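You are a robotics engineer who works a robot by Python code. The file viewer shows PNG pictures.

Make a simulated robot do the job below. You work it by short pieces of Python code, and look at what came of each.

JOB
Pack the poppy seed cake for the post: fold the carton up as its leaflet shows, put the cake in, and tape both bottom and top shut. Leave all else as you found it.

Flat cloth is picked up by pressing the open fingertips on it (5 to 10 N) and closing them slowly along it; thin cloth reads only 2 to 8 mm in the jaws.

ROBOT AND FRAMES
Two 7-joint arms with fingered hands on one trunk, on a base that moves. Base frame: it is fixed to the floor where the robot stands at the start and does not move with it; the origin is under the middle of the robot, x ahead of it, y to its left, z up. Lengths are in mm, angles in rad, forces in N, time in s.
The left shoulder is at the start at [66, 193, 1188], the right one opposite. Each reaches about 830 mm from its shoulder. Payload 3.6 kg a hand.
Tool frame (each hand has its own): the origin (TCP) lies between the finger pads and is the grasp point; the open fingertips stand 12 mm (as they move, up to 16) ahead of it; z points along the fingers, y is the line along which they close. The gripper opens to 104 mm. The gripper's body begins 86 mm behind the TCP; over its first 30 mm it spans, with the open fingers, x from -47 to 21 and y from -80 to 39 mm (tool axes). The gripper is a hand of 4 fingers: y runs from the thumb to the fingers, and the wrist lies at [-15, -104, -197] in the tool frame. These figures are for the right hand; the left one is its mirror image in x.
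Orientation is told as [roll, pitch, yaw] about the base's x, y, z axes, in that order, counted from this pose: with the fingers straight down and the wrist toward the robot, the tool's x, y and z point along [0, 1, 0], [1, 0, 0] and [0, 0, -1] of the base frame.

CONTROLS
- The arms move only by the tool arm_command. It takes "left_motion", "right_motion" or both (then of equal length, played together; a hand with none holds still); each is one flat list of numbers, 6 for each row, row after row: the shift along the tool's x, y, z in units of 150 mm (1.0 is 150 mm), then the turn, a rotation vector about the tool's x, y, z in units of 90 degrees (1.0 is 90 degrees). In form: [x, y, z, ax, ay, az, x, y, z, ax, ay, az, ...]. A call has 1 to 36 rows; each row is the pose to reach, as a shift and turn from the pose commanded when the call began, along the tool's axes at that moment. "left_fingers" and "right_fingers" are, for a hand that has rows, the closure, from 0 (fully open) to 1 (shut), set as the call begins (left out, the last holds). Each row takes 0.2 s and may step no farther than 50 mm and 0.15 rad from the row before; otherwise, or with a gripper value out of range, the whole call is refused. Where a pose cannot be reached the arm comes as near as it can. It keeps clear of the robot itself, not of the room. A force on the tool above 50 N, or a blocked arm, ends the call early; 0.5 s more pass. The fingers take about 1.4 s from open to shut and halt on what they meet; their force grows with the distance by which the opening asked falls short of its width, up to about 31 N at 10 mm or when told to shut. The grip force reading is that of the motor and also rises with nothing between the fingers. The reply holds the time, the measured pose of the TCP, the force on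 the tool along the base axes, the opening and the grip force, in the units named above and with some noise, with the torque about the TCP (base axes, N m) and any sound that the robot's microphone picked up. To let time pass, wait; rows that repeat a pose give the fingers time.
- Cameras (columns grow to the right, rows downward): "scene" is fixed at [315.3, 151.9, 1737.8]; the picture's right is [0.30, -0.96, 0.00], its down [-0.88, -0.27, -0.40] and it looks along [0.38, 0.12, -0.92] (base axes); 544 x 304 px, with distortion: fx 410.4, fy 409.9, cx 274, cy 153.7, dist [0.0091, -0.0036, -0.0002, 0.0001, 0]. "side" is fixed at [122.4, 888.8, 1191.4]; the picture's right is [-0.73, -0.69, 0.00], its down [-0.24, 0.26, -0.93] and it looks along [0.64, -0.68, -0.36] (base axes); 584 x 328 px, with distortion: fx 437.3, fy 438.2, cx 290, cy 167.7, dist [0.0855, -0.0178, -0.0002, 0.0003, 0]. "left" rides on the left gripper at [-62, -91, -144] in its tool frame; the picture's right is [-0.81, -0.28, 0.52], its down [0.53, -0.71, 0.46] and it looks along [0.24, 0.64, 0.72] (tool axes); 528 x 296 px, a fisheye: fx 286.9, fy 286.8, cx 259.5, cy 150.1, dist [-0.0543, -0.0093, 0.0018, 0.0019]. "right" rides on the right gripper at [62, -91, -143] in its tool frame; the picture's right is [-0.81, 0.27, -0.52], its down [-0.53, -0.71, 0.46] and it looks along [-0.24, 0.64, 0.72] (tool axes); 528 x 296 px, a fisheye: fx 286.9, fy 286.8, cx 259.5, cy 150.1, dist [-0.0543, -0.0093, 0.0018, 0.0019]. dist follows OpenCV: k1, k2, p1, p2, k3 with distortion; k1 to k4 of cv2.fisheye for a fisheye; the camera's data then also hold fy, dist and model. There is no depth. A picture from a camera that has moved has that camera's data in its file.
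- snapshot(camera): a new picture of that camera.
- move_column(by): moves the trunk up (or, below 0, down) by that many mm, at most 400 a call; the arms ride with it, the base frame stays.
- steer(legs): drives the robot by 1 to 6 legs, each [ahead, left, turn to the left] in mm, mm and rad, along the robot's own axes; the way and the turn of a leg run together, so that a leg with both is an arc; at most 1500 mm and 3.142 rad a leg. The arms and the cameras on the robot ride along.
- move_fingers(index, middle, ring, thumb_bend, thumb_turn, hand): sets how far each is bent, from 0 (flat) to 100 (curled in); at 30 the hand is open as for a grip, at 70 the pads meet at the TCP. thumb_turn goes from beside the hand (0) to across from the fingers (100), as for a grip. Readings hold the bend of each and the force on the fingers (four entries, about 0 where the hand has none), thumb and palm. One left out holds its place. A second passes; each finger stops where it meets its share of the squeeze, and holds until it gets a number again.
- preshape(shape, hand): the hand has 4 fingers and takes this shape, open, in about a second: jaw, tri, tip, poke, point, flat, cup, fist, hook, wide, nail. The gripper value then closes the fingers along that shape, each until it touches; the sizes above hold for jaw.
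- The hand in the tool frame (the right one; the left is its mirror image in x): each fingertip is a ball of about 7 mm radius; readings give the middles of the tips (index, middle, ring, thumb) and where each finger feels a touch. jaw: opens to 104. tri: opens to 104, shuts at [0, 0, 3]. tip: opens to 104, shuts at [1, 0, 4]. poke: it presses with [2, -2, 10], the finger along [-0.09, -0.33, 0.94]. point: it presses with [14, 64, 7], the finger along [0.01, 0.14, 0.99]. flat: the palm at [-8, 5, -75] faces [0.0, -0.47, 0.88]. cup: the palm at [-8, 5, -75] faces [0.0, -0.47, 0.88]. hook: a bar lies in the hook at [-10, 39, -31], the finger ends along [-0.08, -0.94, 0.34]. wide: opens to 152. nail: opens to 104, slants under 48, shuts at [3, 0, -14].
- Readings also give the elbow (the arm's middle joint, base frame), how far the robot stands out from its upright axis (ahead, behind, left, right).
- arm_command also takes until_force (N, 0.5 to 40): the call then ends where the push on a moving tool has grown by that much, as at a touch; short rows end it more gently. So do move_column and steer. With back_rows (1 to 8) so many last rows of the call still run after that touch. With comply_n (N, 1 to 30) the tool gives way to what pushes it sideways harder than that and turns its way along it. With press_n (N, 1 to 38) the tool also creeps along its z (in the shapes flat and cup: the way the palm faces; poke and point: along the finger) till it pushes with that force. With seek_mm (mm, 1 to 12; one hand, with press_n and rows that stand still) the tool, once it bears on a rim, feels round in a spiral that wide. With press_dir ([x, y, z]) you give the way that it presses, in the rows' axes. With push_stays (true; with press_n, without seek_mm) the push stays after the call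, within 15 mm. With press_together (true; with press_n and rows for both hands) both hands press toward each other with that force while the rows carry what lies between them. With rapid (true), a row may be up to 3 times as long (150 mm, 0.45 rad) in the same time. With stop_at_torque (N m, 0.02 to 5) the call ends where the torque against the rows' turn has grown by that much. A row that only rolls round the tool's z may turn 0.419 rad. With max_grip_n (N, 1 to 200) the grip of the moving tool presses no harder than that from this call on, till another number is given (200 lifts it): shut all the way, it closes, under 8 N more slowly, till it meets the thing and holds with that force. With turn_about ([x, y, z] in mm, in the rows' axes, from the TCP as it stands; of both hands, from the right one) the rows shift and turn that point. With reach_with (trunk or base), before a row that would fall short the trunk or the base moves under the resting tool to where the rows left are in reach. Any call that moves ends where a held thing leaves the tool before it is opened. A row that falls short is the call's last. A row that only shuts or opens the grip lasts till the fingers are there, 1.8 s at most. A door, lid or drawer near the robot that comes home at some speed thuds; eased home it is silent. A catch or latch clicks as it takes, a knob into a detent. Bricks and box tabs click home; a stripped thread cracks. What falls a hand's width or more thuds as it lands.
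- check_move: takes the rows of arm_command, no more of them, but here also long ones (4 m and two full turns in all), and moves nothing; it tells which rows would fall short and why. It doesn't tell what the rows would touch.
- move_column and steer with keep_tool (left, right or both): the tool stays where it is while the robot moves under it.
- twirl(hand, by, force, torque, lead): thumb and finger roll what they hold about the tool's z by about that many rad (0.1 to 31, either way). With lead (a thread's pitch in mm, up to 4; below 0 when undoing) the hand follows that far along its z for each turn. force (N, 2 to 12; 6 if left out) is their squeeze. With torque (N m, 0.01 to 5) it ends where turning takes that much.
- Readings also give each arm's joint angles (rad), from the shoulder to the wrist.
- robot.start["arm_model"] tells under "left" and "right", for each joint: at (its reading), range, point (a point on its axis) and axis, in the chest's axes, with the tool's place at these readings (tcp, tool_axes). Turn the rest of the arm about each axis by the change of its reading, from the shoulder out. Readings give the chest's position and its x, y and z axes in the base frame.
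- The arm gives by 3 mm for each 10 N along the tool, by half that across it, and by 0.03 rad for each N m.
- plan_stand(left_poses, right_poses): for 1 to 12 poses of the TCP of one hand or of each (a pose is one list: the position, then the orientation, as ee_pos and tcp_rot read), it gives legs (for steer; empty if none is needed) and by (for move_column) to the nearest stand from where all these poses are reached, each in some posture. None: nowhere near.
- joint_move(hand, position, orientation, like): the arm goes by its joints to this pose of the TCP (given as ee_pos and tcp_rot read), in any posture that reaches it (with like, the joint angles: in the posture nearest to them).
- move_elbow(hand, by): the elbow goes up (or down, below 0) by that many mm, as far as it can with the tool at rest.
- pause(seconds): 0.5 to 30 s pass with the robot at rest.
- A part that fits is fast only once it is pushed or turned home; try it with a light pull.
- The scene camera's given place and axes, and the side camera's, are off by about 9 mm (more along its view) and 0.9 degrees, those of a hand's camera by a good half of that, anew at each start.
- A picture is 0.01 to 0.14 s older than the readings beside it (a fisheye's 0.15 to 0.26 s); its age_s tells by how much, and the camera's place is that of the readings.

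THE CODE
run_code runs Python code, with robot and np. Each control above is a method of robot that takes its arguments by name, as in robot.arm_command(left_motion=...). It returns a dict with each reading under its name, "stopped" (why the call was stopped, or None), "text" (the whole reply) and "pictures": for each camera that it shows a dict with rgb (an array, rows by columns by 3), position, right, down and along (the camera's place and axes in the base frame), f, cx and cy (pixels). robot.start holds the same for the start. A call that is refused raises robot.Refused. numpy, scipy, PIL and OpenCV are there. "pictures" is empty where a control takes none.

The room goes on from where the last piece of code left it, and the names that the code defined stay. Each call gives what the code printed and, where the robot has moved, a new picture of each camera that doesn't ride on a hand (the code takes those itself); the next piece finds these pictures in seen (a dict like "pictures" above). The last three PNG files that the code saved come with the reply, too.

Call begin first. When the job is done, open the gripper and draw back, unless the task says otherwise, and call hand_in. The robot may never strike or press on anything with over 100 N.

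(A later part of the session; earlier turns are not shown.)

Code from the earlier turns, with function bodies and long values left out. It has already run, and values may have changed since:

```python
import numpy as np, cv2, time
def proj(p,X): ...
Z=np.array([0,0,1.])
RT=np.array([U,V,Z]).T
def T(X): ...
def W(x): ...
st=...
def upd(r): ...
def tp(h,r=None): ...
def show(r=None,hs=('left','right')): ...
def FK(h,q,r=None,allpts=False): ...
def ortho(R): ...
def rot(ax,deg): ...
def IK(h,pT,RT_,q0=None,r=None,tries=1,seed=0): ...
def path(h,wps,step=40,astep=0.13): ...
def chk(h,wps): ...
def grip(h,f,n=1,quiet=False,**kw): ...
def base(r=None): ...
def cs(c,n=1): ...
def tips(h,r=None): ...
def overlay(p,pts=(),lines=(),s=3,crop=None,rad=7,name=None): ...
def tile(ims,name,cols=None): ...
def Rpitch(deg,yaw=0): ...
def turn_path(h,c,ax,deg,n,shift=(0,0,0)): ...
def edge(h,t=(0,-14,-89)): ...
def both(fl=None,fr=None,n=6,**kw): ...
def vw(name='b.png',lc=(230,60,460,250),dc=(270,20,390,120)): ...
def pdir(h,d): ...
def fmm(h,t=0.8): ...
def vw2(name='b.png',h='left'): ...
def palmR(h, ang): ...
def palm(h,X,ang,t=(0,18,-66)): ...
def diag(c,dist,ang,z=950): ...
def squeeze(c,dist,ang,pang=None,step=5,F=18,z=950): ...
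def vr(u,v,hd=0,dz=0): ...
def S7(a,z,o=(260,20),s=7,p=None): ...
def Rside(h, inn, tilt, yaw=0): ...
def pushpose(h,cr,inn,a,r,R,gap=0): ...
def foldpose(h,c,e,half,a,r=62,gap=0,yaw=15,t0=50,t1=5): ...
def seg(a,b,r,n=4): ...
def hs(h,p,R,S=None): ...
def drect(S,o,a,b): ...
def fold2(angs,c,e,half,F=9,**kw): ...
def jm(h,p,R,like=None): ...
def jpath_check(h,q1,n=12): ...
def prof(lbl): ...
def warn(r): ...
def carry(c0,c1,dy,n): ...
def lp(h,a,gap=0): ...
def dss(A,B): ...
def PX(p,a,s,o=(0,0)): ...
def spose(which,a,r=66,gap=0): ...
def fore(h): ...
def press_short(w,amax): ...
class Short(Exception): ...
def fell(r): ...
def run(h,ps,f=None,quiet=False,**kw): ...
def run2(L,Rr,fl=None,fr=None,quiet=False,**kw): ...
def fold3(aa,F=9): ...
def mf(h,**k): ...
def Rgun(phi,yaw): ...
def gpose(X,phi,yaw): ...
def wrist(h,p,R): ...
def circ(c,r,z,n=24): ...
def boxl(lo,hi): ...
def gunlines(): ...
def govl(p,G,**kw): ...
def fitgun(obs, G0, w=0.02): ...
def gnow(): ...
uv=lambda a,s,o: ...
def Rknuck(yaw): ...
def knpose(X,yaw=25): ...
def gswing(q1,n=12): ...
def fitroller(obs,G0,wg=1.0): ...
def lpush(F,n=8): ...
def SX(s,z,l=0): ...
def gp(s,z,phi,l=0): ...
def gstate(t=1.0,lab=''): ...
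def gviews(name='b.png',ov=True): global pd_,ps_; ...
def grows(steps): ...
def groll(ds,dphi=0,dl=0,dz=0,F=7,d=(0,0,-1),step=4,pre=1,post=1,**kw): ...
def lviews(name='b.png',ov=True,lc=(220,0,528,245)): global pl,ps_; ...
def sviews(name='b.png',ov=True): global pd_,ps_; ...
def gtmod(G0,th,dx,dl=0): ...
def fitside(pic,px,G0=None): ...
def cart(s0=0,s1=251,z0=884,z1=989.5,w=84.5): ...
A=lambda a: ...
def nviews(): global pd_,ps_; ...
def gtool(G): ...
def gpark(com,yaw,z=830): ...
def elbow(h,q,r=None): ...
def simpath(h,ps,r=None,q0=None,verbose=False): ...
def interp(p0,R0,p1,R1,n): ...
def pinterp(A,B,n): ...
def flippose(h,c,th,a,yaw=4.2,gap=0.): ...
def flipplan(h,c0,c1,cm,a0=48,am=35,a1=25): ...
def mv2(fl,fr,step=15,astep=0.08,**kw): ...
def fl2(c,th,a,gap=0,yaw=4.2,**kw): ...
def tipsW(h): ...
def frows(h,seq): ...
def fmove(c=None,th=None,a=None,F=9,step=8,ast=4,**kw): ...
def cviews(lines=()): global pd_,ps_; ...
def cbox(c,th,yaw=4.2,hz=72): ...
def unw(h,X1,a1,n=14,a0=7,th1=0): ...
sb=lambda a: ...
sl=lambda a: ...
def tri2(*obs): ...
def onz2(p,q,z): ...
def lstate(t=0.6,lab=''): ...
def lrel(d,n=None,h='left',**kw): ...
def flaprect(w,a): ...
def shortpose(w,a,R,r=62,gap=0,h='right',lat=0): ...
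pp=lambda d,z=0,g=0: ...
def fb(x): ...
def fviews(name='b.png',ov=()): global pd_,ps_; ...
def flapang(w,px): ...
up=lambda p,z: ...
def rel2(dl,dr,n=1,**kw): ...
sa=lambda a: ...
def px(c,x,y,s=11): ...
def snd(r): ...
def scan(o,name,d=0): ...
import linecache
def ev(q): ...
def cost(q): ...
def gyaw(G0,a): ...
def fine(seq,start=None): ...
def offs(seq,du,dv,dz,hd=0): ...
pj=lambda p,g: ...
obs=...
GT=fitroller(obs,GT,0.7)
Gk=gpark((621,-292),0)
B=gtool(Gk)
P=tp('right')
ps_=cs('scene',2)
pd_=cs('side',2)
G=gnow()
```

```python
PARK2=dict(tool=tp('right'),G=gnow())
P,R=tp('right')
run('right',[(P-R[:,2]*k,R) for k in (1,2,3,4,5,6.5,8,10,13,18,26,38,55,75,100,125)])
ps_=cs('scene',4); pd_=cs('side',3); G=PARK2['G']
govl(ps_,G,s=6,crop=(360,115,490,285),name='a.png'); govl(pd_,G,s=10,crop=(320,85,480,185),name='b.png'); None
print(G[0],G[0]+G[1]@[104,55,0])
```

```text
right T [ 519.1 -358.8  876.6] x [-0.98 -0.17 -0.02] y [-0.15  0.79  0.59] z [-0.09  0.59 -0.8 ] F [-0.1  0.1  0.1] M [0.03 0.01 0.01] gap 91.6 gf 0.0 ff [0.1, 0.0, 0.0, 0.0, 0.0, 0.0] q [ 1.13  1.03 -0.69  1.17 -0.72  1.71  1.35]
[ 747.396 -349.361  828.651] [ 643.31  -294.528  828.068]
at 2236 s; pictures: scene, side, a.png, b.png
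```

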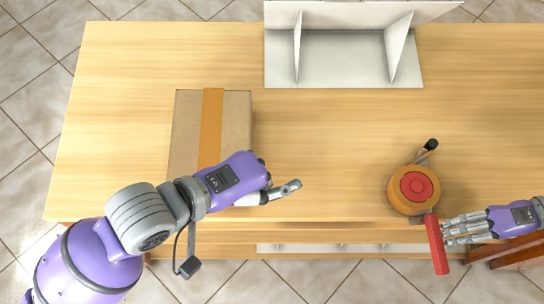

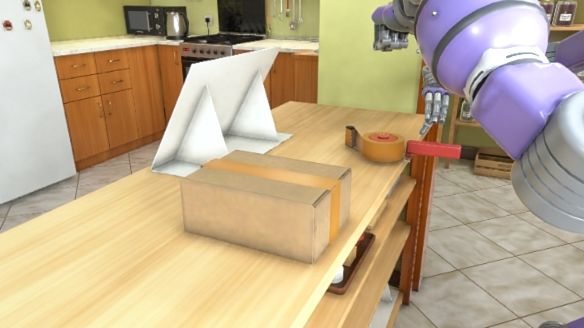

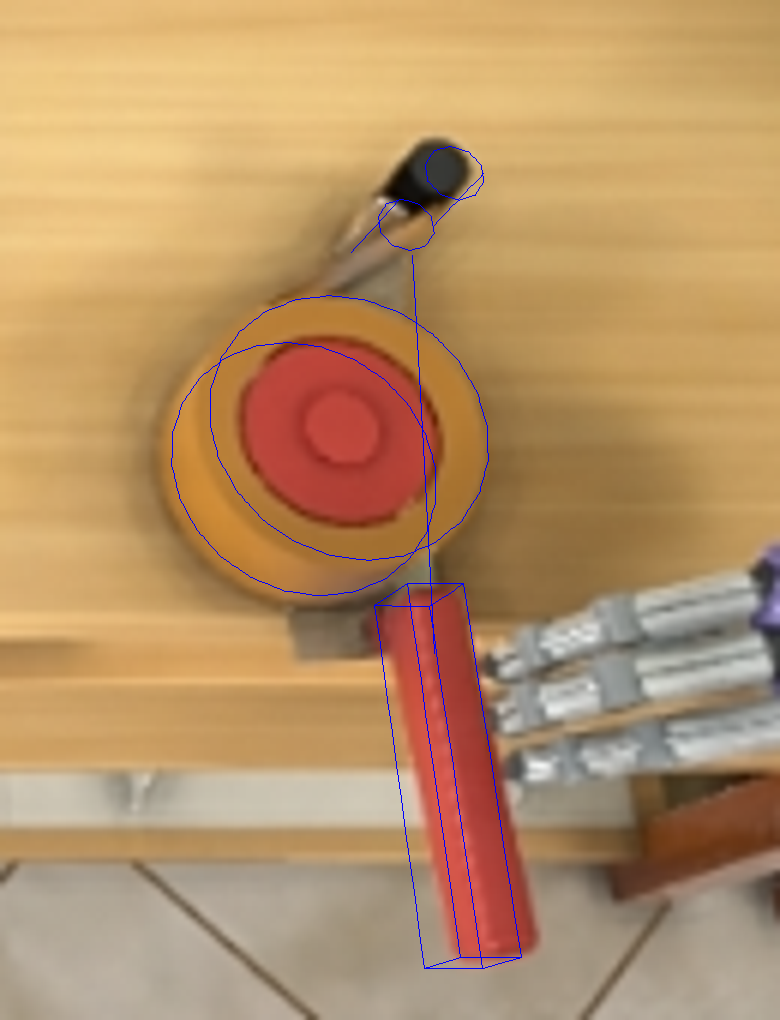

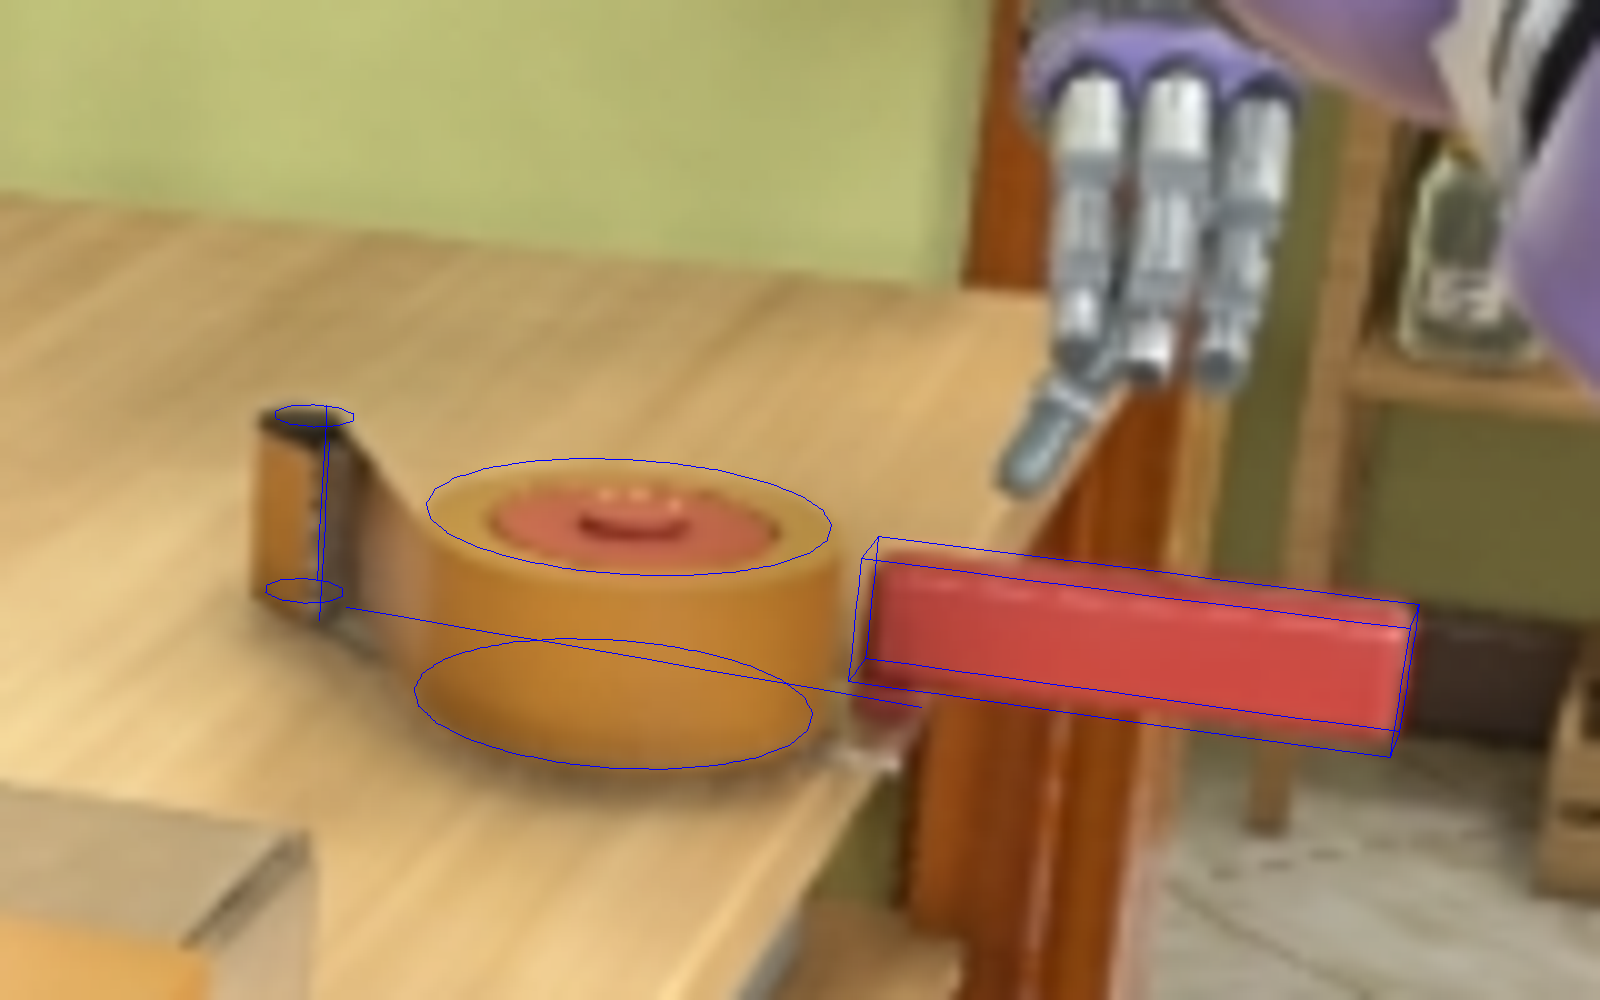

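```python
p0=robot.start['pictures']['scene']
overlay(p0,s=3.4,name='a.png')
RC=onz2(ps_,px((360,115),341,430,6),856); print('roll centre now',RC,'roller',onz2(ps_,px((360,115),440,168,6),856),'tail',onz2(ps_,px((360,115),500,950,6),847))
P,R=tp('right'); Tg=np.array([RC[0]-5,RC[1],833.])
wp=[(P+[0,0,90],R),(Tg+[0,0,140],Rpitch(0,90)),(Tg,Rpitch(0,90))]
print(chk('right',wp)); o=simpath('right',fine(wp)[::4],verbose=True)
```

```text
roll centre now [ 640.5 -290.6  856. ] roller [ 748.7 -343.4  856. ] tail [ 454.4 -324.6  847. ]
['every row is in reach']
0.0 [ 1.14  1.05 -0.68  1.21 -0.71  1.7   1.38] [ 283. -525. 1032.]
0.0 [ 1.18  1.1  -0.65  1.29 -0.66  1.7   1.48] [ 279. -534. 1049.]
0.0 [ 1.25  1.12 -0.65  1.35 -0.68  1.68  1.59] [ 283. -537. 1062.]
0.0 [ 1.4   1.06 -0.71  1.39 -0.88  1.61  1.75] [ 309. -526. 1067.]
0.0 [ 1.54  0.97 -0.79  1.4  -1.08  1.59  1.9 ] [ 341. -508. 1075.]
0.0 [ 1.68  0.85 -0.88  1.36 -1.28  1.59  2.04] [ 375. -483. 1088.]
0.0 [ 1.64  0.82 -0.92  1.35 -1.34  1.54  2.02] [ 379. -476. 1077.]
0.0 [ 1.57  0.81 -0.94  1.32 -1.37  1.47  1.95] [ 373. -474. 1059.]
0.0 [ 1.5   0.79 -0.95  1.27 -1.39  1.4   1.88] [ 370. -468. 1041.]
at 2236 s; pictures: scene, side, a.png
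```

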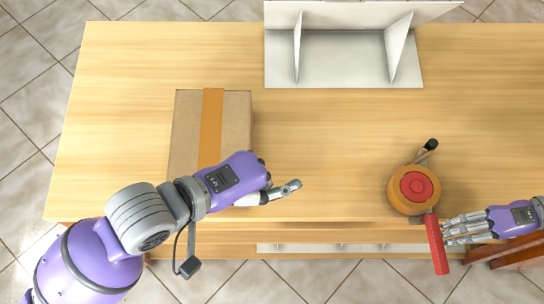

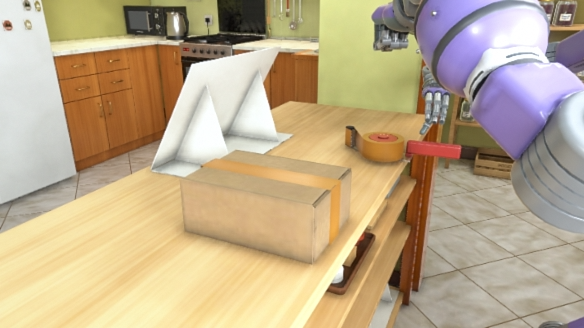

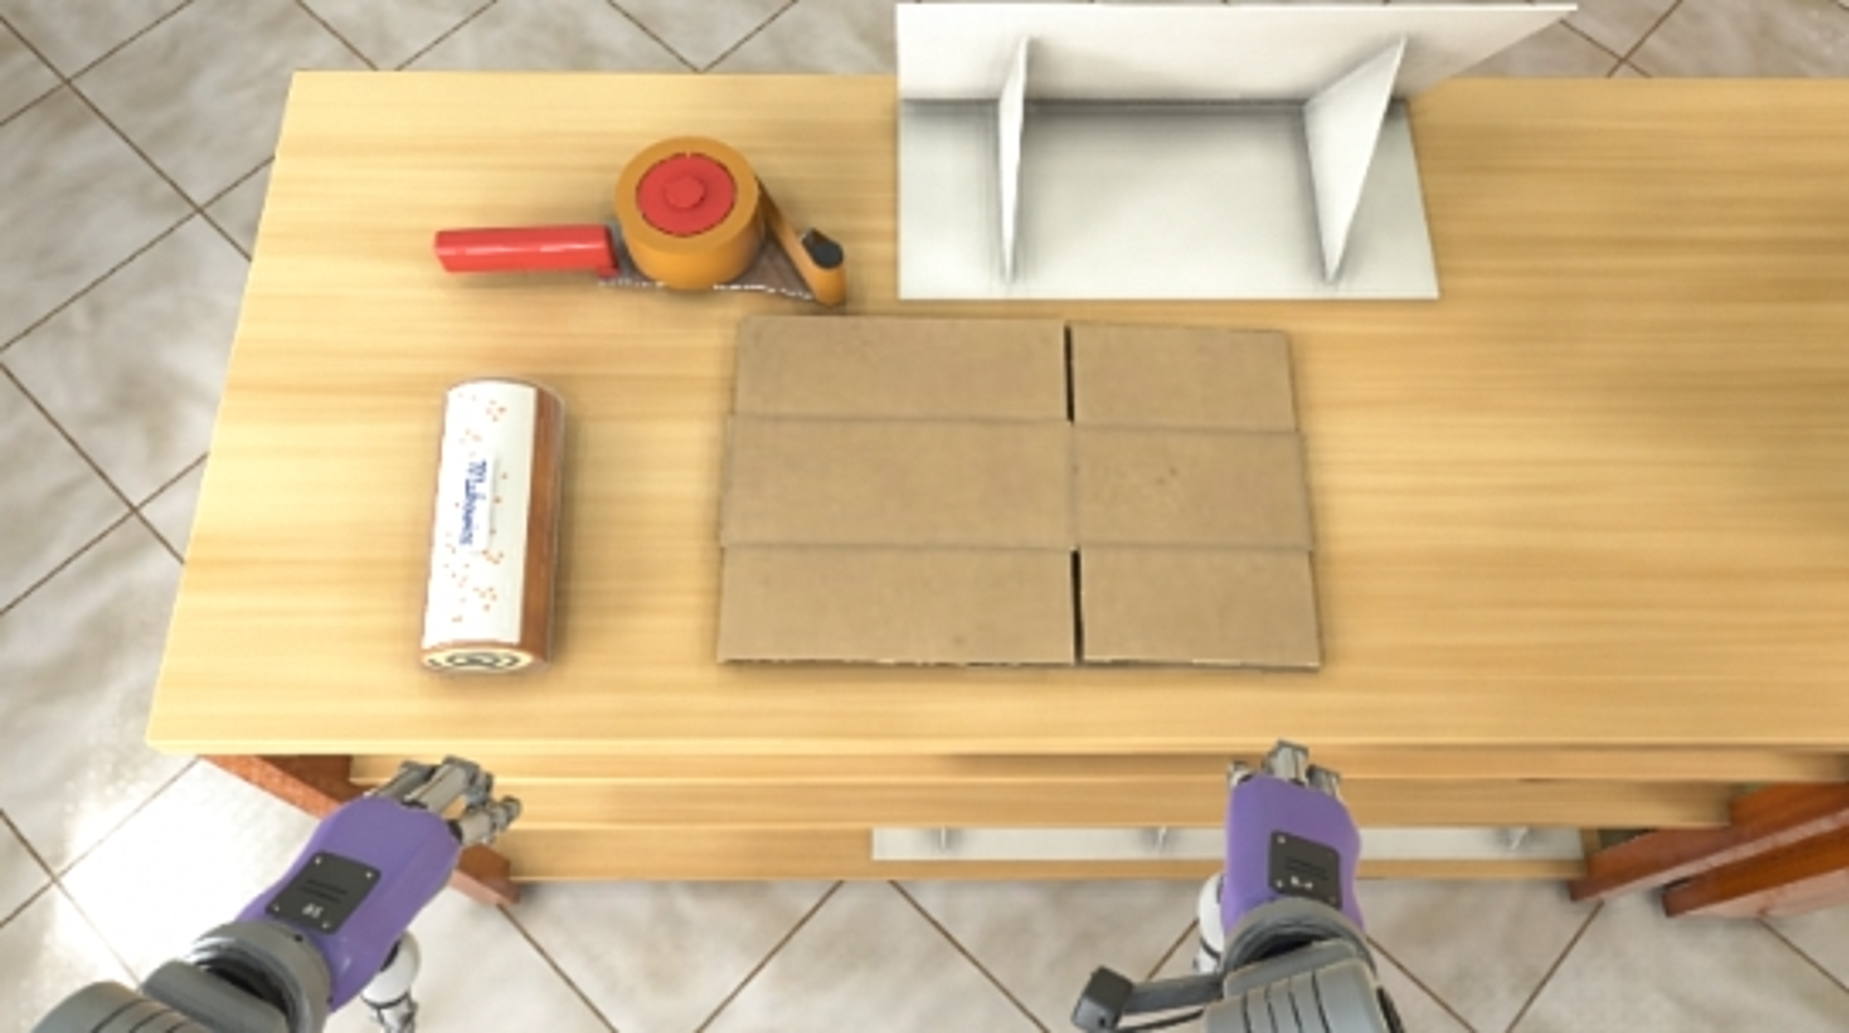

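```python
Tg=np.array([637,-292,833.])
run('right',path('right',[(P+[0,0,90],R)],step=20),quiet=True)
upd(robot.preshape(shape='wide',hand='right')); grip('right',0,n=3,quiet=True)
run('right',path('right',[(Tg+[0,0,140],Rpitch(0,90)),(Tg+[0,0,58],Rpitch(0,90))],step=20,astep=0.1)); print(tips('right'), fmm('right'))
pr1=cs('right',2); ps_=cs('scene',2); pd_=cs('side',2)
Gp=(np.array([748.7,-343.4,830]),rot(Z,2.3)@np.diag([-1,1,-1.]))
tile([govl(pr1,Gp,s=1.8),govl(pd_,Gp,s=5.5,crop=(320,70,480,170))],'a.png')
```

```text
right T [ 637.7 -291.9  891.7] x [-1.  0.  0.] y [0. 1. 0.] z [-0.  0. -1.] F [-0.6  0.7  0.1] M [0.01 0.02 0.04] gap 151.6 gf 0.0 ff [0.0, 0.0, 0.0, 0.0, 0.0, 0.0] q [ 1.57  0.81 -0.94  1.3  -1.36  1.47  1.95]
[[ 632.672 -209.331  907.653]
 [ 649.469 -209.465  904.836]
 [ 666.474 -209.421  909.619]
 [ 637.757 -375.04   905.95 ]] (array([-0.3, -0.6,  0.4]), array([0.03, 0.01, 0.01]), [0.1, 0.0, 0.1, 0.0, 0.0, 0.0])
at 2243 s; pictures: scene, side, a.png
```

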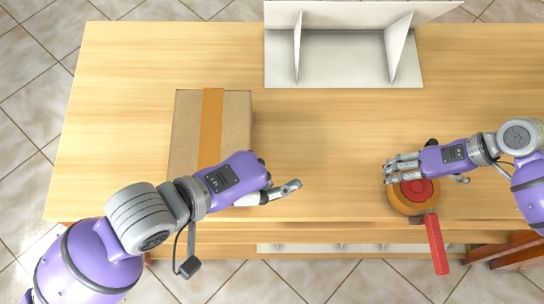

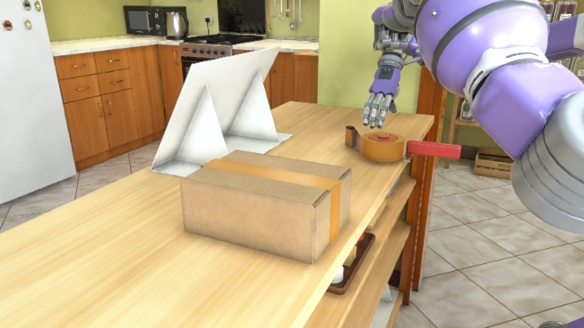

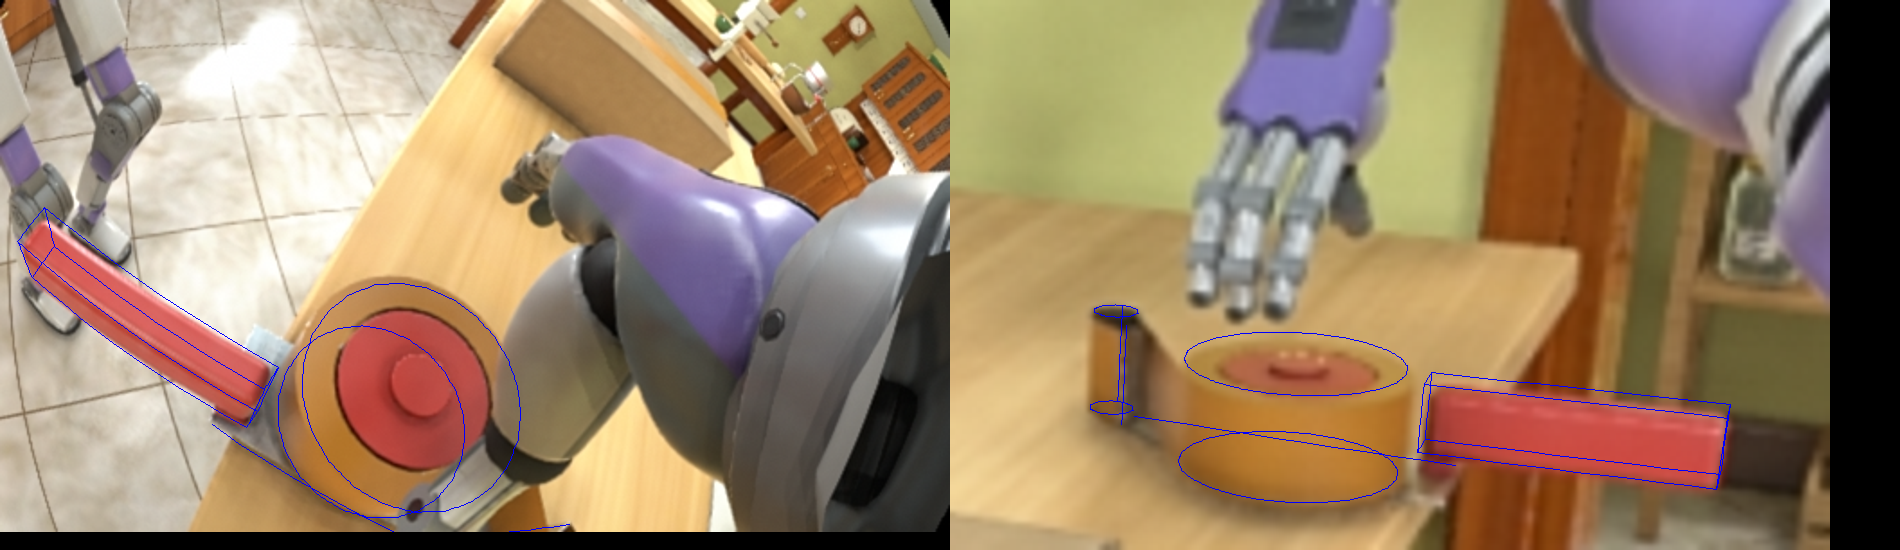

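```python
run('right',path('right',[(Tg,Rpitch(0,90))],step=8),until_force=3)
grip('right',1,n=9,max_grip_n=200); print(tips('right'), st.r['right_finger_gap'], st.r['right_gripper_force'], st.r.get('right_touch'))
GRIP1=tp('right'); pr1=cs('right',2)
lrel((0,0,18),n=5,h='right'); print(fmm('right',1.5))
pr2=cs('right',2); pd_=cs('side',2)
tile([overlay(pr1,s=1.8),overlay(pr2,s=1.8)],'a.png'); overlay(pd_,s=8,crop=(320,70,480,170),name='b.png');None
```

```text
right T [ 637.1 -291.8  831.2] x [-1.  0.  0.] y [0. 1. 0.] z [ 0.  0. -1.] F [-0.3 -1.3 -0.9] M [ 0.02 -0.02 -0.01] gap 151.6 gf 0.0 ff [0.0, 0.1, 0.0, 0.0, 0.1, 0.0] q [ 1.48  0.78 -0.96  1.23 -1.39  1.39  1.85]
right T [ 637.7 -292.8  832.9] x [-1.  0.  0.] y [0. 1. 0.] z [ 0.  0. -1.] F [-0.3 -0.3  2.7] M [-0.03  0.02 -0.04] gap 101.1 gf 31.0 ff [25.1, 18.3, 4.7, 0.1, 52.1, 0.0] q [ 1.48  0.78 -0.96  1.23 -1.39  1.39  1.85]
  > right_touch: [[7.3, 57.2, -20.0], [-11.3, 58.8, 3.2], [-26.7, 52.8, 0.0], [3.4, -46.7, -20.8]]
[[ 631.736 -228.305  834.593]
 [ 648.932 -230.234  829.788]
 [ 665.822 -233.987  833.577]
 [ 637.238 -347.708  830.735]] 101.1 31.0 [[7.3, 57.2, -20.0], [-11.3, 58.8, 3.2], [-26.7, 52.8, 0.0], [3.4, -46.7, -20.8]]
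(array([-0.6,  0.5, -4.5]), array([ 0.01, -0.01, -0.01]), [23.7, 18.0, 5.7, 0.0, 48.8, 0.0])
at 2252 s; pictures: scene, side, a.png, b.png
```

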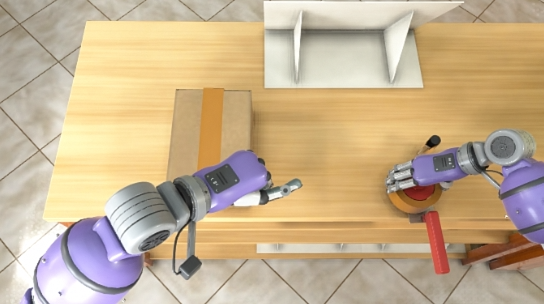

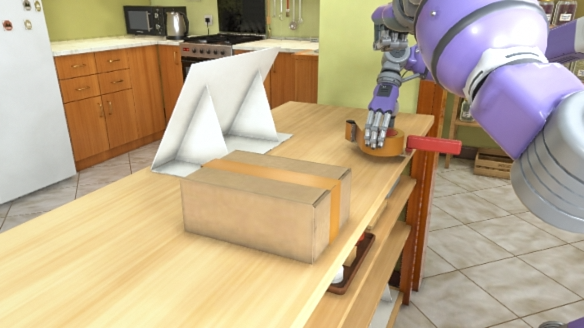

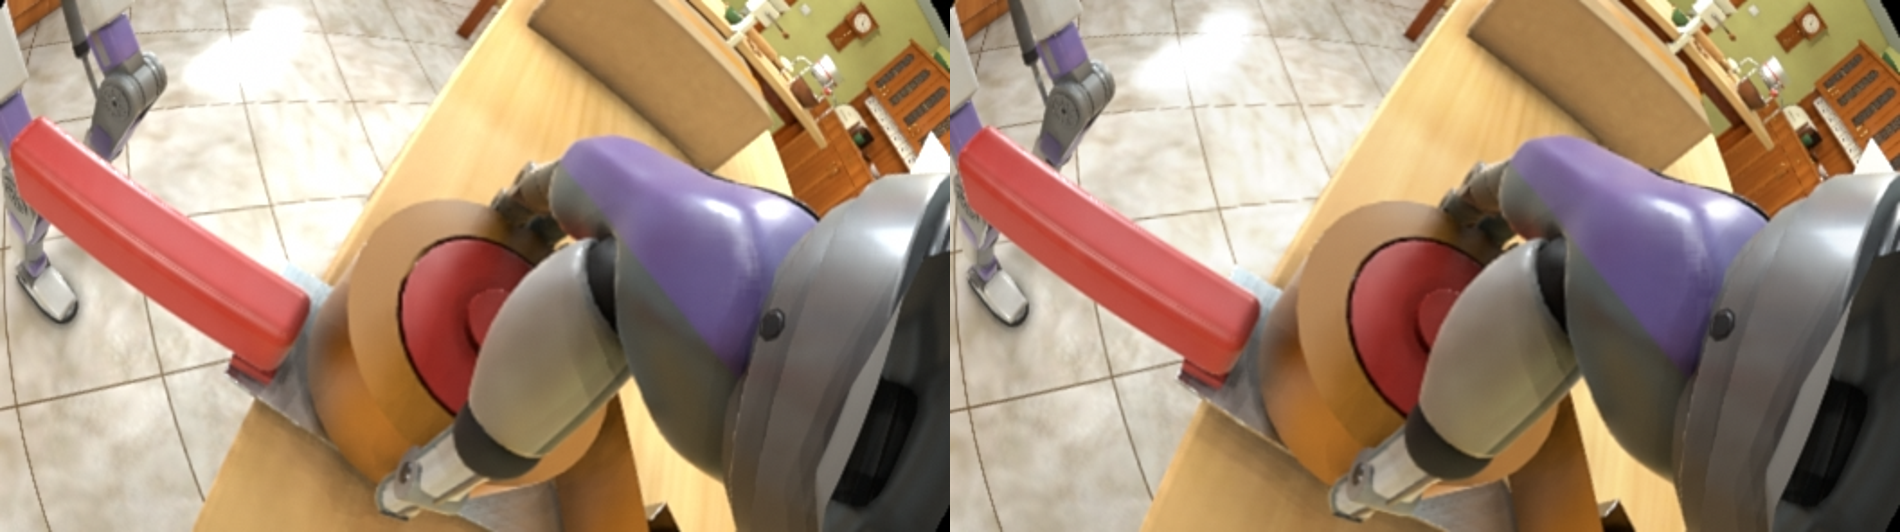

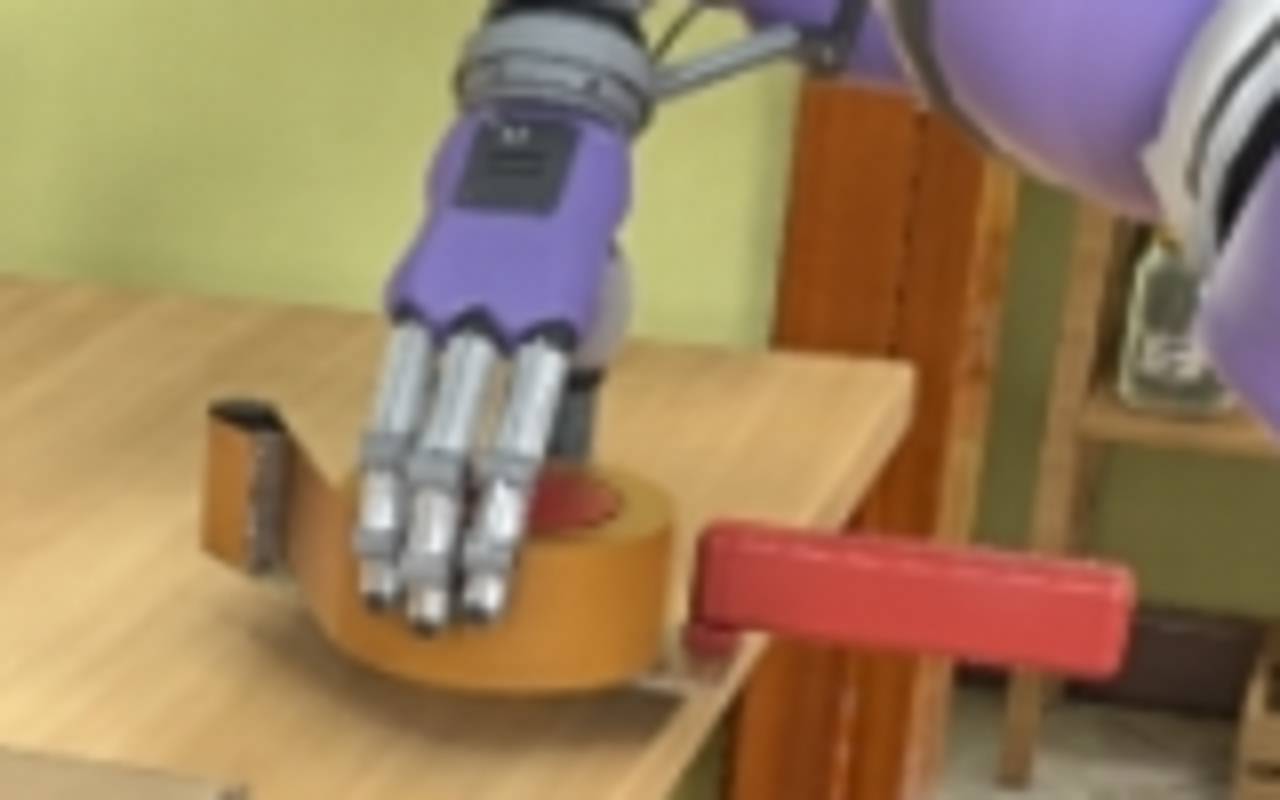

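```python
GT1=dict(p=GRIP1[1].T@(Gp[0]+[0,2,0]-GRIP1[0]),R=GRIP1[1].T@Gp[1])
P,R=tp('right'); run('right',path('right',[(P+[0,10,170],R)],step=15),quiet=True)
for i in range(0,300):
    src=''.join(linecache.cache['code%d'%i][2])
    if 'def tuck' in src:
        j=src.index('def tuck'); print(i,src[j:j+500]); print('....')
b=base()[0]; show()
for pos,Rr in [((430,190,1080),Rpitch(60,-10)),((430,150,1080),Rpitch(70,-10)),((400,200,1120),Rpitch(70,-20)),((440,120,1100),Rpitch(60,-25))]:
    tgt=(np.array([b[0]+pos[0],b[1]+pos[1],pos[2]]),Rr)
    o=simpath('left',fine([tgt],tp('left'))[::2]); print(pos,chk('left',[tgt]),o[-1][1].round(2),o[-1][2].round()-np.r_[b,0].round())
```

```text
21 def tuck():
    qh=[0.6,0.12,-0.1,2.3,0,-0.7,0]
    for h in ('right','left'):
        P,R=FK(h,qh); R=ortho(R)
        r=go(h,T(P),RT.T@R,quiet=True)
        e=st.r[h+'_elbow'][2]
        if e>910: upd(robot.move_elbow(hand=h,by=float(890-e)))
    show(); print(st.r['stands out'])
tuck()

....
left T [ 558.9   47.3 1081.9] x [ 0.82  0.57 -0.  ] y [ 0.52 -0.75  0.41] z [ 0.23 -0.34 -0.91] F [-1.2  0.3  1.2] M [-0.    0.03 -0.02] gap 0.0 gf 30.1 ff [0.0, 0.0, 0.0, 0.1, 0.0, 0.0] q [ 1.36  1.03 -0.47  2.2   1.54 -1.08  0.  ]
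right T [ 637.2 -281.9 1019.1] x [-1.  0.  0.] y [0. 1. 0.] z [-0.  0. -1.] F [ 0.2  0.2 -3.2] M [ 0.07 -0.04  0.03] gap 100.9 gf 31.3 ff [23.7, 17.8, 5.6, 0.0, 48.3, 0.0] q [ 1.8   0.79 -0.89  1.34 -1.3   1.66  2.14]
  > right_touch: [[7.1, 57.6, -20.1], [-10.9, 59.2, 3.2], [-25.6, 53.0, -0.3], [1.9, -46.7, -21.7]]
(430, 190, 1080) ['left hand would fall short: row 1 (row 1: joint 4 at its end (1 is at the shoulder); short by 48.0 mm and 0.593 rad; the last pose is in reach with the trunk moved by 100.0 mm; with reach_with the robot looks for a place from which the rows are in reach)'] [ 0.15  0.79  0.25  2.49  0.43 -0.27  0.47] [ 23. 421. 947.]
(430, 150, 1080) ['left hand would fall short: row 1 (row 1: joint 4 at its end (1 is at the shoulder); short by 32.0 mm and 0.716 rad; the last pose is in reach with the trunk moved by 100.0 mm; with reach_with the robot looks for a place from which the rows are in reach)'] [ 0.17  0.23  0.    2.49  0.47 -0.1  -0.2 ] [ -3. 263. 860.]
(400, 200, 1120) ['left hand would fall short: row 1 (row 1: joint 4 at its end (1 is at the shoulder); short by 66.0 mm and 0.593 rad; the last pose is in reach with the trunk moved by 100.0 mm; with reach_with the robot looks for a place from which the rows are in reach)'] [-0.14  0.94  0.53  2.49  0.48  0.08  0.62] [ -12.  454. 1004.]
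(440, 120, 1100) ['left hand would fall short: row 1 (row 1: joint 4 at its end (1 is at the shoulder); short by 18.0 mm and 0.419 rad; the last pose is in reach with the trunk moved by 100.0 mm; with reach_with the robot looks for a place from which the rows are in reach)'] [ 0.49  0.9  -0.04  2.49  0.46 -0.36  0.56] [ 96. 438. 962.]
at 2255 s; pictures: scene, side
```

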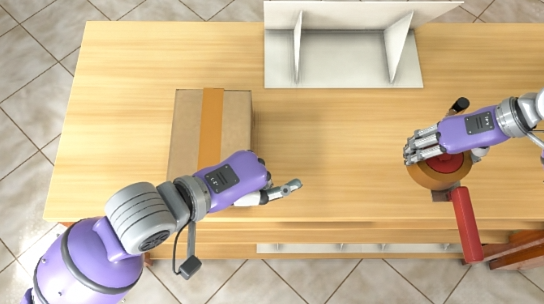

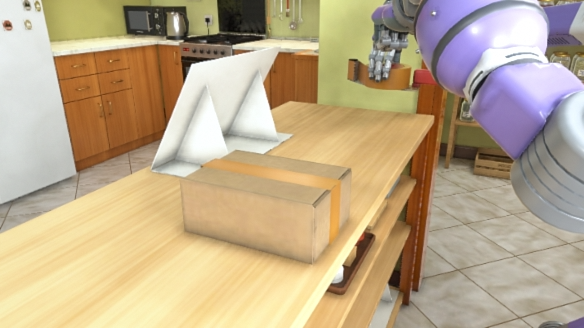

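```python
for qh in ([0.6,0.12,-0.1,2.3,0,-0.7,0],[0.75,0.12,-0.1,2.3,0,-0.7,0],[0.7,0.15,-0.1,2.25,0,-0.5,0]):
    P,R=FK('left',qh); R=RT.T@ortho(R); P=T(P); el=T(FK('left',qh,allpts=True)[2][3])
    print(qh,(P-np.r_[b,0]).round(),R[:,2].round(2),(el-np.r_[b,0]).round(),chk('left',[(P,R)]))
for bu,bv,dz in ((215,350,-60),(215,300,-60),(230,280,-60),(240,250,-60)):
    rv=vr(bu,bv,0,dz); o=IK('right',(985,220,833),Rpitch(0,0),q0=[1.4,0.1,-1.1,1.0,0.6,-1.2,0.8],r=rv)[0]
    pts=FK('right',o[1],r=rv,allpts=True)[2]
    print(bu,bv,dz,round(o[0],1),o[1].round(2),[T(x).round() for x in pts[3:]])
```

```text
[0.6, 0.12, -0.1, 2.3, 0, -0.7, 0] [ 566.  153. 1026.] [ 0.86 -0.01 -0.5 ] [129. 228. 851.] ['every row is in reach']
[0.75, 0.12, -0.1, 2.3, 0, -0.7, 0] [ 580.  153. 1101.] [ 0.93 -0.01 -0.37] [174. 228. 863.] ['every row is in reach']
[0.7, 0.15, -0.1, 2.25, 0, -0.5, 0] [ 583.  154. 1097.] [ 0.96 -0.02 -0.28] [159. 238. 859.] ['every row is in reach']
215 350 -60 0.0 [ 1.85  0.08 -0.95  0.4   0.75 -0.96  0.3 ] [array([ 595.,  157., 1044.]), array([ 691.,  157., 1028.]), array([ 881.,  205., 1030.]), array([914., 205., 986.])]
215 300 -60 2.0 [ 1.92 -0.08 -1.1   0.19  0.87 -0.88  0.33] [array([ 594.,  158., 1062.]), array([ 689.,  156., 1042.]), array([ 878.,  205., 1030.]), array([911., 205., 986.])]
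230 280 -60 0.0 [ 1.82  0.02 -1.01  0.53  0.67 -1.03  0.5 ] [array([ 608.,  108., 1034.]), array([ 702.,  124., 1022.]), array([ 881.,  205., 1030.]), array([914., 205., 986.])]
240 250 -60 0.0 [ 1.81 -0.01 -1.03  0.58  0.63 -1.07  0.58] [array([ 616.,   87., 1030.]), array([ 709.,  111., 1019.]), array([ 881.,  205., 1030.]), array([914., 205., 986.])]
at 2255 s; pictures: scene, side
```

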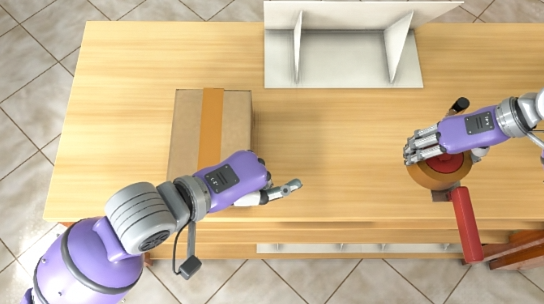

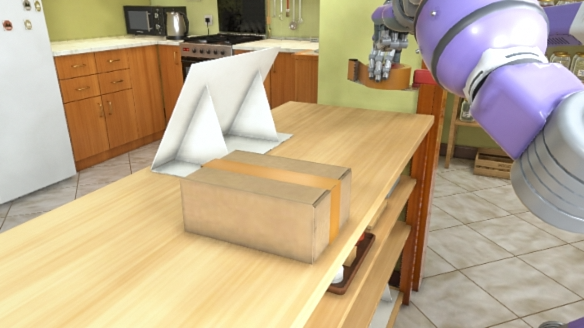

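```python
P,R=FK('left',[0.75,0.12,-0.1,2.3,0,-0.7,0]); LT=(T(P),RT.T@ortho(R))
ps=path('left',[LT],step=25,astep=0.1); o=simpath('left',ps); print(np.array([x[2] for x in o])[::3].round())
run('left',ps,quiet=True); e=T(st.r['left_elbow']); print(e)
if e[2]>900: upd(robot.move_elbow(hand='left',by=float(870-e[2]))); print(T(st.r['left_elbow']),st.r['stands out'])
wp=[((690,-250,1010),Rpitch(0,45)),((720,-220,1000),Rpitch(0,1))]; wp=[(np.array(p,float),R) for p,R in wp]
print(chk('right',wp)); o=simpath('right',fine(wp)[::4],verbose=True)
```

```text
[[ 299.  386. 1061.]
 [ 283.  384. 1038.]
 [ 281.  353.  983.]
 [ 278.  292.  922.]]
[273.207 246.006 893.4  ]
['right hand would fall short: row 2 (row 2: joint 5, 7 at its end (1 is at the shoulder); short by 16.0 mm and 0.279 rad; another posture of the arm reaches the last pose; with reach_with the robot looks for a place from which the rows are in reach)']
0.0 [ 1.8   0.8  -0.89  1.35 -1.32  1.63  2.18] [ 394. -471. 1110.]
0.0 [ 1.79  0.81 -0.9   1.4  -1.39  1.52  2.37] [ 390. -474. 1108.]
0.0 [ 1.78  0.82 -0.91  1.46 -1.49  1.42  2.58] [ 389. -475. 1106.]
0.0 [ 1.78  0.81 -0.94  1.51 -1.61  1.35  2.81] [ 390. -474. 1105.]
0.0 [ 1.56  0.62 -0.55  1.55 -1.99  1.56  2.98] [ 404. -432. 1049.]
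0.0 [ 1.43  0.31 -0.19  1.6  -2.45  1.81  2.98] [ 418. -354.  999.]
0.0 [ 1.4   0.11 -0.05  1.63 -2.8   1.88  2.98] [ 423. -296.  985.]
31.9 [ 1.39  0.08  0.01  1.6  -2.84  1.85  2.98] [ 422. -288.  983.]
at 2258 s; pictures: scene, side
```

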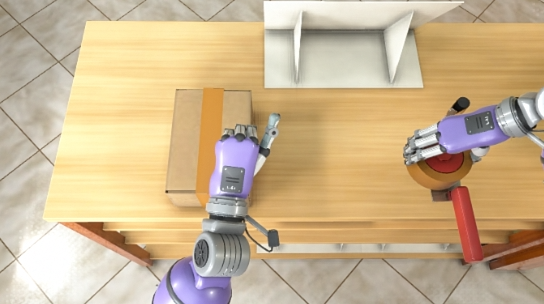

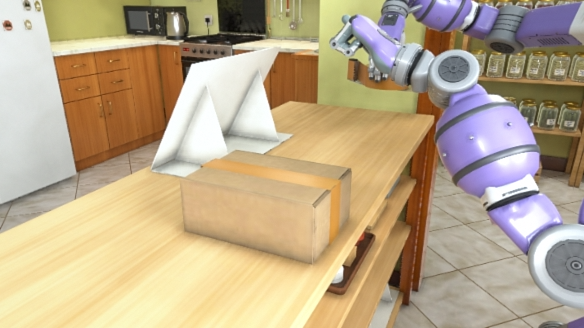

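```python
RNGR=np.array(robot.start['arm_model']['right']['range'])
res=[]
for hd in (0,-0.25,-0.45,-0.65):
    for bu in (230,280):
        for bv in (250,350,450):
            for dz in (-60,):
                rv=vr(bu,bv,hd,dz); q=np.array([1.8,0.5,-1.2,0.7,-1.6,1.0,2.6]); out=[]
                for z in (833,990):
                    o=IK('right',(985,220,z),Rpitch(0,1),q0=q,r=rv)[0]; q=o[1]; out.append((o[0],q,T(FK('right',q,r=rv,allpts=True)[2][3])))
                print(hd,bu,bv,dz,[(round(e,1),q.round(2).tolist(),el.round().tolist()) for e,q,el in out[:1]],round(out[1][0],1),out[1][1][[4,5,6]].round(2))
```

```text
0 230 250 -60 [(54.5, [1.97, -0.13, -2.55, 0.05, -0.41, 0.76, 2.98], [605.0, 115.0, 1040.0])] 61.6 [-0.42  1.02  2.98]
0 230 350 -60 [(31.1, [1.94, -0.02, -0.16, 0.05, -2.84, 0.88, 2.98], [614.0, 169.0, 1082.0])] 35.4 [-2.84  1.13  2.98]
0 230 450 -60 [(11.8, [1.94, 0.1, -0.19, 0.05, -2.84, 0.89, 2.98], [614.0, 231.0, 1084.0])] 10.8 [-2.84  1.15  2.98]
0 280 250 -60 [(68.9, [1.99, -0.14, -2.55, 0.05, -0.42, 0.9, 2.98], [655.0, 118.0, 1045.0])] 73.0 [-0.43  1.17  2.98]
0 280 350 -60 [(56.3, [2.0, -0.01, -2.55, 0.05, -0.46, 0.96, 2.98], [661.0, 177.0, 1049.0])] 55.9 [-0.47  1.23  2.98]
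0 280 450 -60 [(46.7, [1.96, 0.12, -0.44, 0.05, -2.59, 1.03, 2.98], [664.0, 233.0, 1087.0])] 29.0 [-2.84  1.64  2.98]
-0.25 230 250 -60 [(65.0, [1.94, -0.38, -2.55, 0.05, -0.43, 0.62, 2.98], [553.0, 105.0, 1035.0])] 70.4 [-0.36  0.86  2.98]
-0.25 230 350 -60 [(39.8, [1.96, -0.27, -2.55, 0.05, -0.47, 0.68, 2.98], [559.0, 170.0, 1039.0])] 44.3 [-0.42  0.92  2.98]
-0.25 230 450 -60 [(25.2, [1.98, -0.15, -2.55, 0.07, -0.5, 0.69, 2.98], [560.0, 232.0, 1043.0])] 27.2 [-0.46  0.94  2.98]
-0.25 280 250 -60 [(57.8, [1.96, -0.38, -2.55, 0.05, -0.42, 0.75, 2.98], [604.0, 104.0, 1040.0])] 64.8 [-0.35  1.01  2.98]
-0.25 280 350 -60 [(34.4, [1.98, -0.27, -2.55, 0.05, -0.47, 0.82, 2.98], [610.0, 170.0, 1044.0])] 39.0 [-0.42  1.07  2.98]
-0.25 280 450 -60 [(13.8, [1.99, -0.15, -2.55, 0.05, -0.51, 0.84, 2.98], [611.0, 232.0, 1046.0])] 14.0 [-0.46  1.09  2.98]
-0.45 230 250 -60 [(101.2, [2.02, -0.38, -2.26, 0.41, -0.63, 0.37, 2.98], [522.0, 47.0, 1063.0])] 101.4 [-0.26  0.5   2.98]
-0.45 230 350 -60 [(68.2, [2.03, -0.38, -2.54, 0.27, -0.43, 0.47, 2.98], [522.0, 142.0, 1061.0])] 68.5 [-0.31  0.69  2.98]
-0.45 230 450 -60 [(55.7, [1.98, -0.34, -2.55, 0.11, -0.52, 0.57, 2.98], [519.0, 228.0, 1044.0])] 54.8 [-0.43  0.8   2.98]
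-0.45 280 250 -60 [(81.2, [2.16, -0.38, -2.51, 0.6, -0.31, 0.34, 2.98], [574.0, 41.0, 1098.0])] 81.9 [-0.09  0.51  2.98]
-0.45 280 350 -60 [(43.7, [2.06, -0.38, -2.55, 0.29, -0.42, 0.6, 2.98], [573.0, 141.0, 1067.0])] 47.2 [-0.3   0.84  2.98]
-0.45 280 450 -60 [(18.9, [1.97, -0.35, -2.55, 0.05, -0.53, 0.73, 2.98], [569.0, 233.0, 1043.0])] 21.5 [-0.43  0.97  2.98]
-0.65 230 250 -60 [(147.0, [1.89, -0.38, -1.77, 0.58, -1.21, 0.34, 2.98], [474.0, 2.0, 1039.0])] 144.9 [-0.67  0.38  2.98]
-0.65 230 350 -60 [(112.5, [1.91, -0.38, -1.75, 0.43, -1.28, 0.43, 2.98], [475.0, 101.0, 1046.0])] 110.5 [-0.76  0.53  2.98]
-0.65 230 450 -60 [(93.0, [1.92, -0.38, -1.69, 0.28, -1.4, 0.5, 2.98], [476.0, 201.0, 1049.0])] 90.0 [-0.88  0.63  2.98]
-0.65 280 250 -60 [(121.0, [1.97, -0.38, -1.93, 0.63, -0.99, 0.36, 2.98], [527.0, -1.0, 1056.0])] 119.8 [-0.44  0.39  2.98]
-0.65 280 350 -60 [(82.5, [1.98, -0.38, -1.93, 0.46, -1.05, 0.49, 2.98], [527.0, 99.0, 1059.0])] 82.4 [-0.5   0.57  2.98]
-0.65 280 450 -60 [(55.8, [1.95, -0.38, -1.83, 0.28, -1.24, 0.59, 2.98], [527.0, 200.0, 1056.0])] 55.6 [-0.67  0.73  2.98]
at 2258 s; pictures: none, as the robot has not moved
```

```python
Tg2=np.array([720,-260,833.]); R2=Rpitch(0,62)
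wp=[(Tg2+[0,0,150],R2),(Tg2+[0,0,16],R2)]; print(chk('right',wp+[(Tg2,R2)]))
run('right',path('right',wp,step=12,astep=0.06)); print(fmm('right'))
for k in range(12):
    lrel((0,0,-2.2),n=1,h='right')
    r=upd(robot.pause(seconds=0.5)); F=T(r['right_mean force']); print(tp('right')[0].round(1),F.round(1))
    if F[2]>-1.0: break
pd_=cs('side',2); overlay(pd_,s=8,crop=(290,80,450,180),name='b.png');None
```

```text
['every row is in reach']
right T [ 722.1 -260.7  849.2] x [-0.89  0.46 -0.  ] y [ 0.46  0.89 -0.  ] z [ 0. -0. -1.] F [ 0.5  0.  -3.9] M [-0.02 -0.06  0.02] gap 100.4 gf 31.0 ff [24.7, 18.4, 6.8, 0.0, 51.1, 0.1] q [ 1.58  0.64 -0.99  1.1  -1.58  1.16  2.31]
  > right_touch: [[7.1, 58.1, -19.2], [-11.4, 59.1, 3.9], [-25.8, 53.5, 0.0], [2.2, -47.1, -19.5]]
(array([-0.6,  0.3, -4. ]), array([-0.02, -0.04, -0.01]), [24.7, 18.3, 6.8, 0.1, 51.1, 0.0])
[ 721.9 -260.   848.2] [ 0.1 -0.  -4.1]
[ 720.8 -259.3  845.2] [-0.1 -0.2 -3.8]
[ 721.8 -260.   843.4] [-0.4 -0.1 -4.1]
[ 721.1 -260.4  840.6] [ 0.4  0.2 -4.3]
[ 722.4 -260.5  838.4] [-0.3  0.4 -4. ]
[ 719.8 -260.   836.8] [-0.3  0.2 -4.3]
[ 721.  -259.4  834.6] [ 0.3  0.4 -2.8]
[ 720.6 -259.6  835.3] [ 0.2 -0.9  0.2]
at 2271 s; pictures: scene, side, b.png
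```

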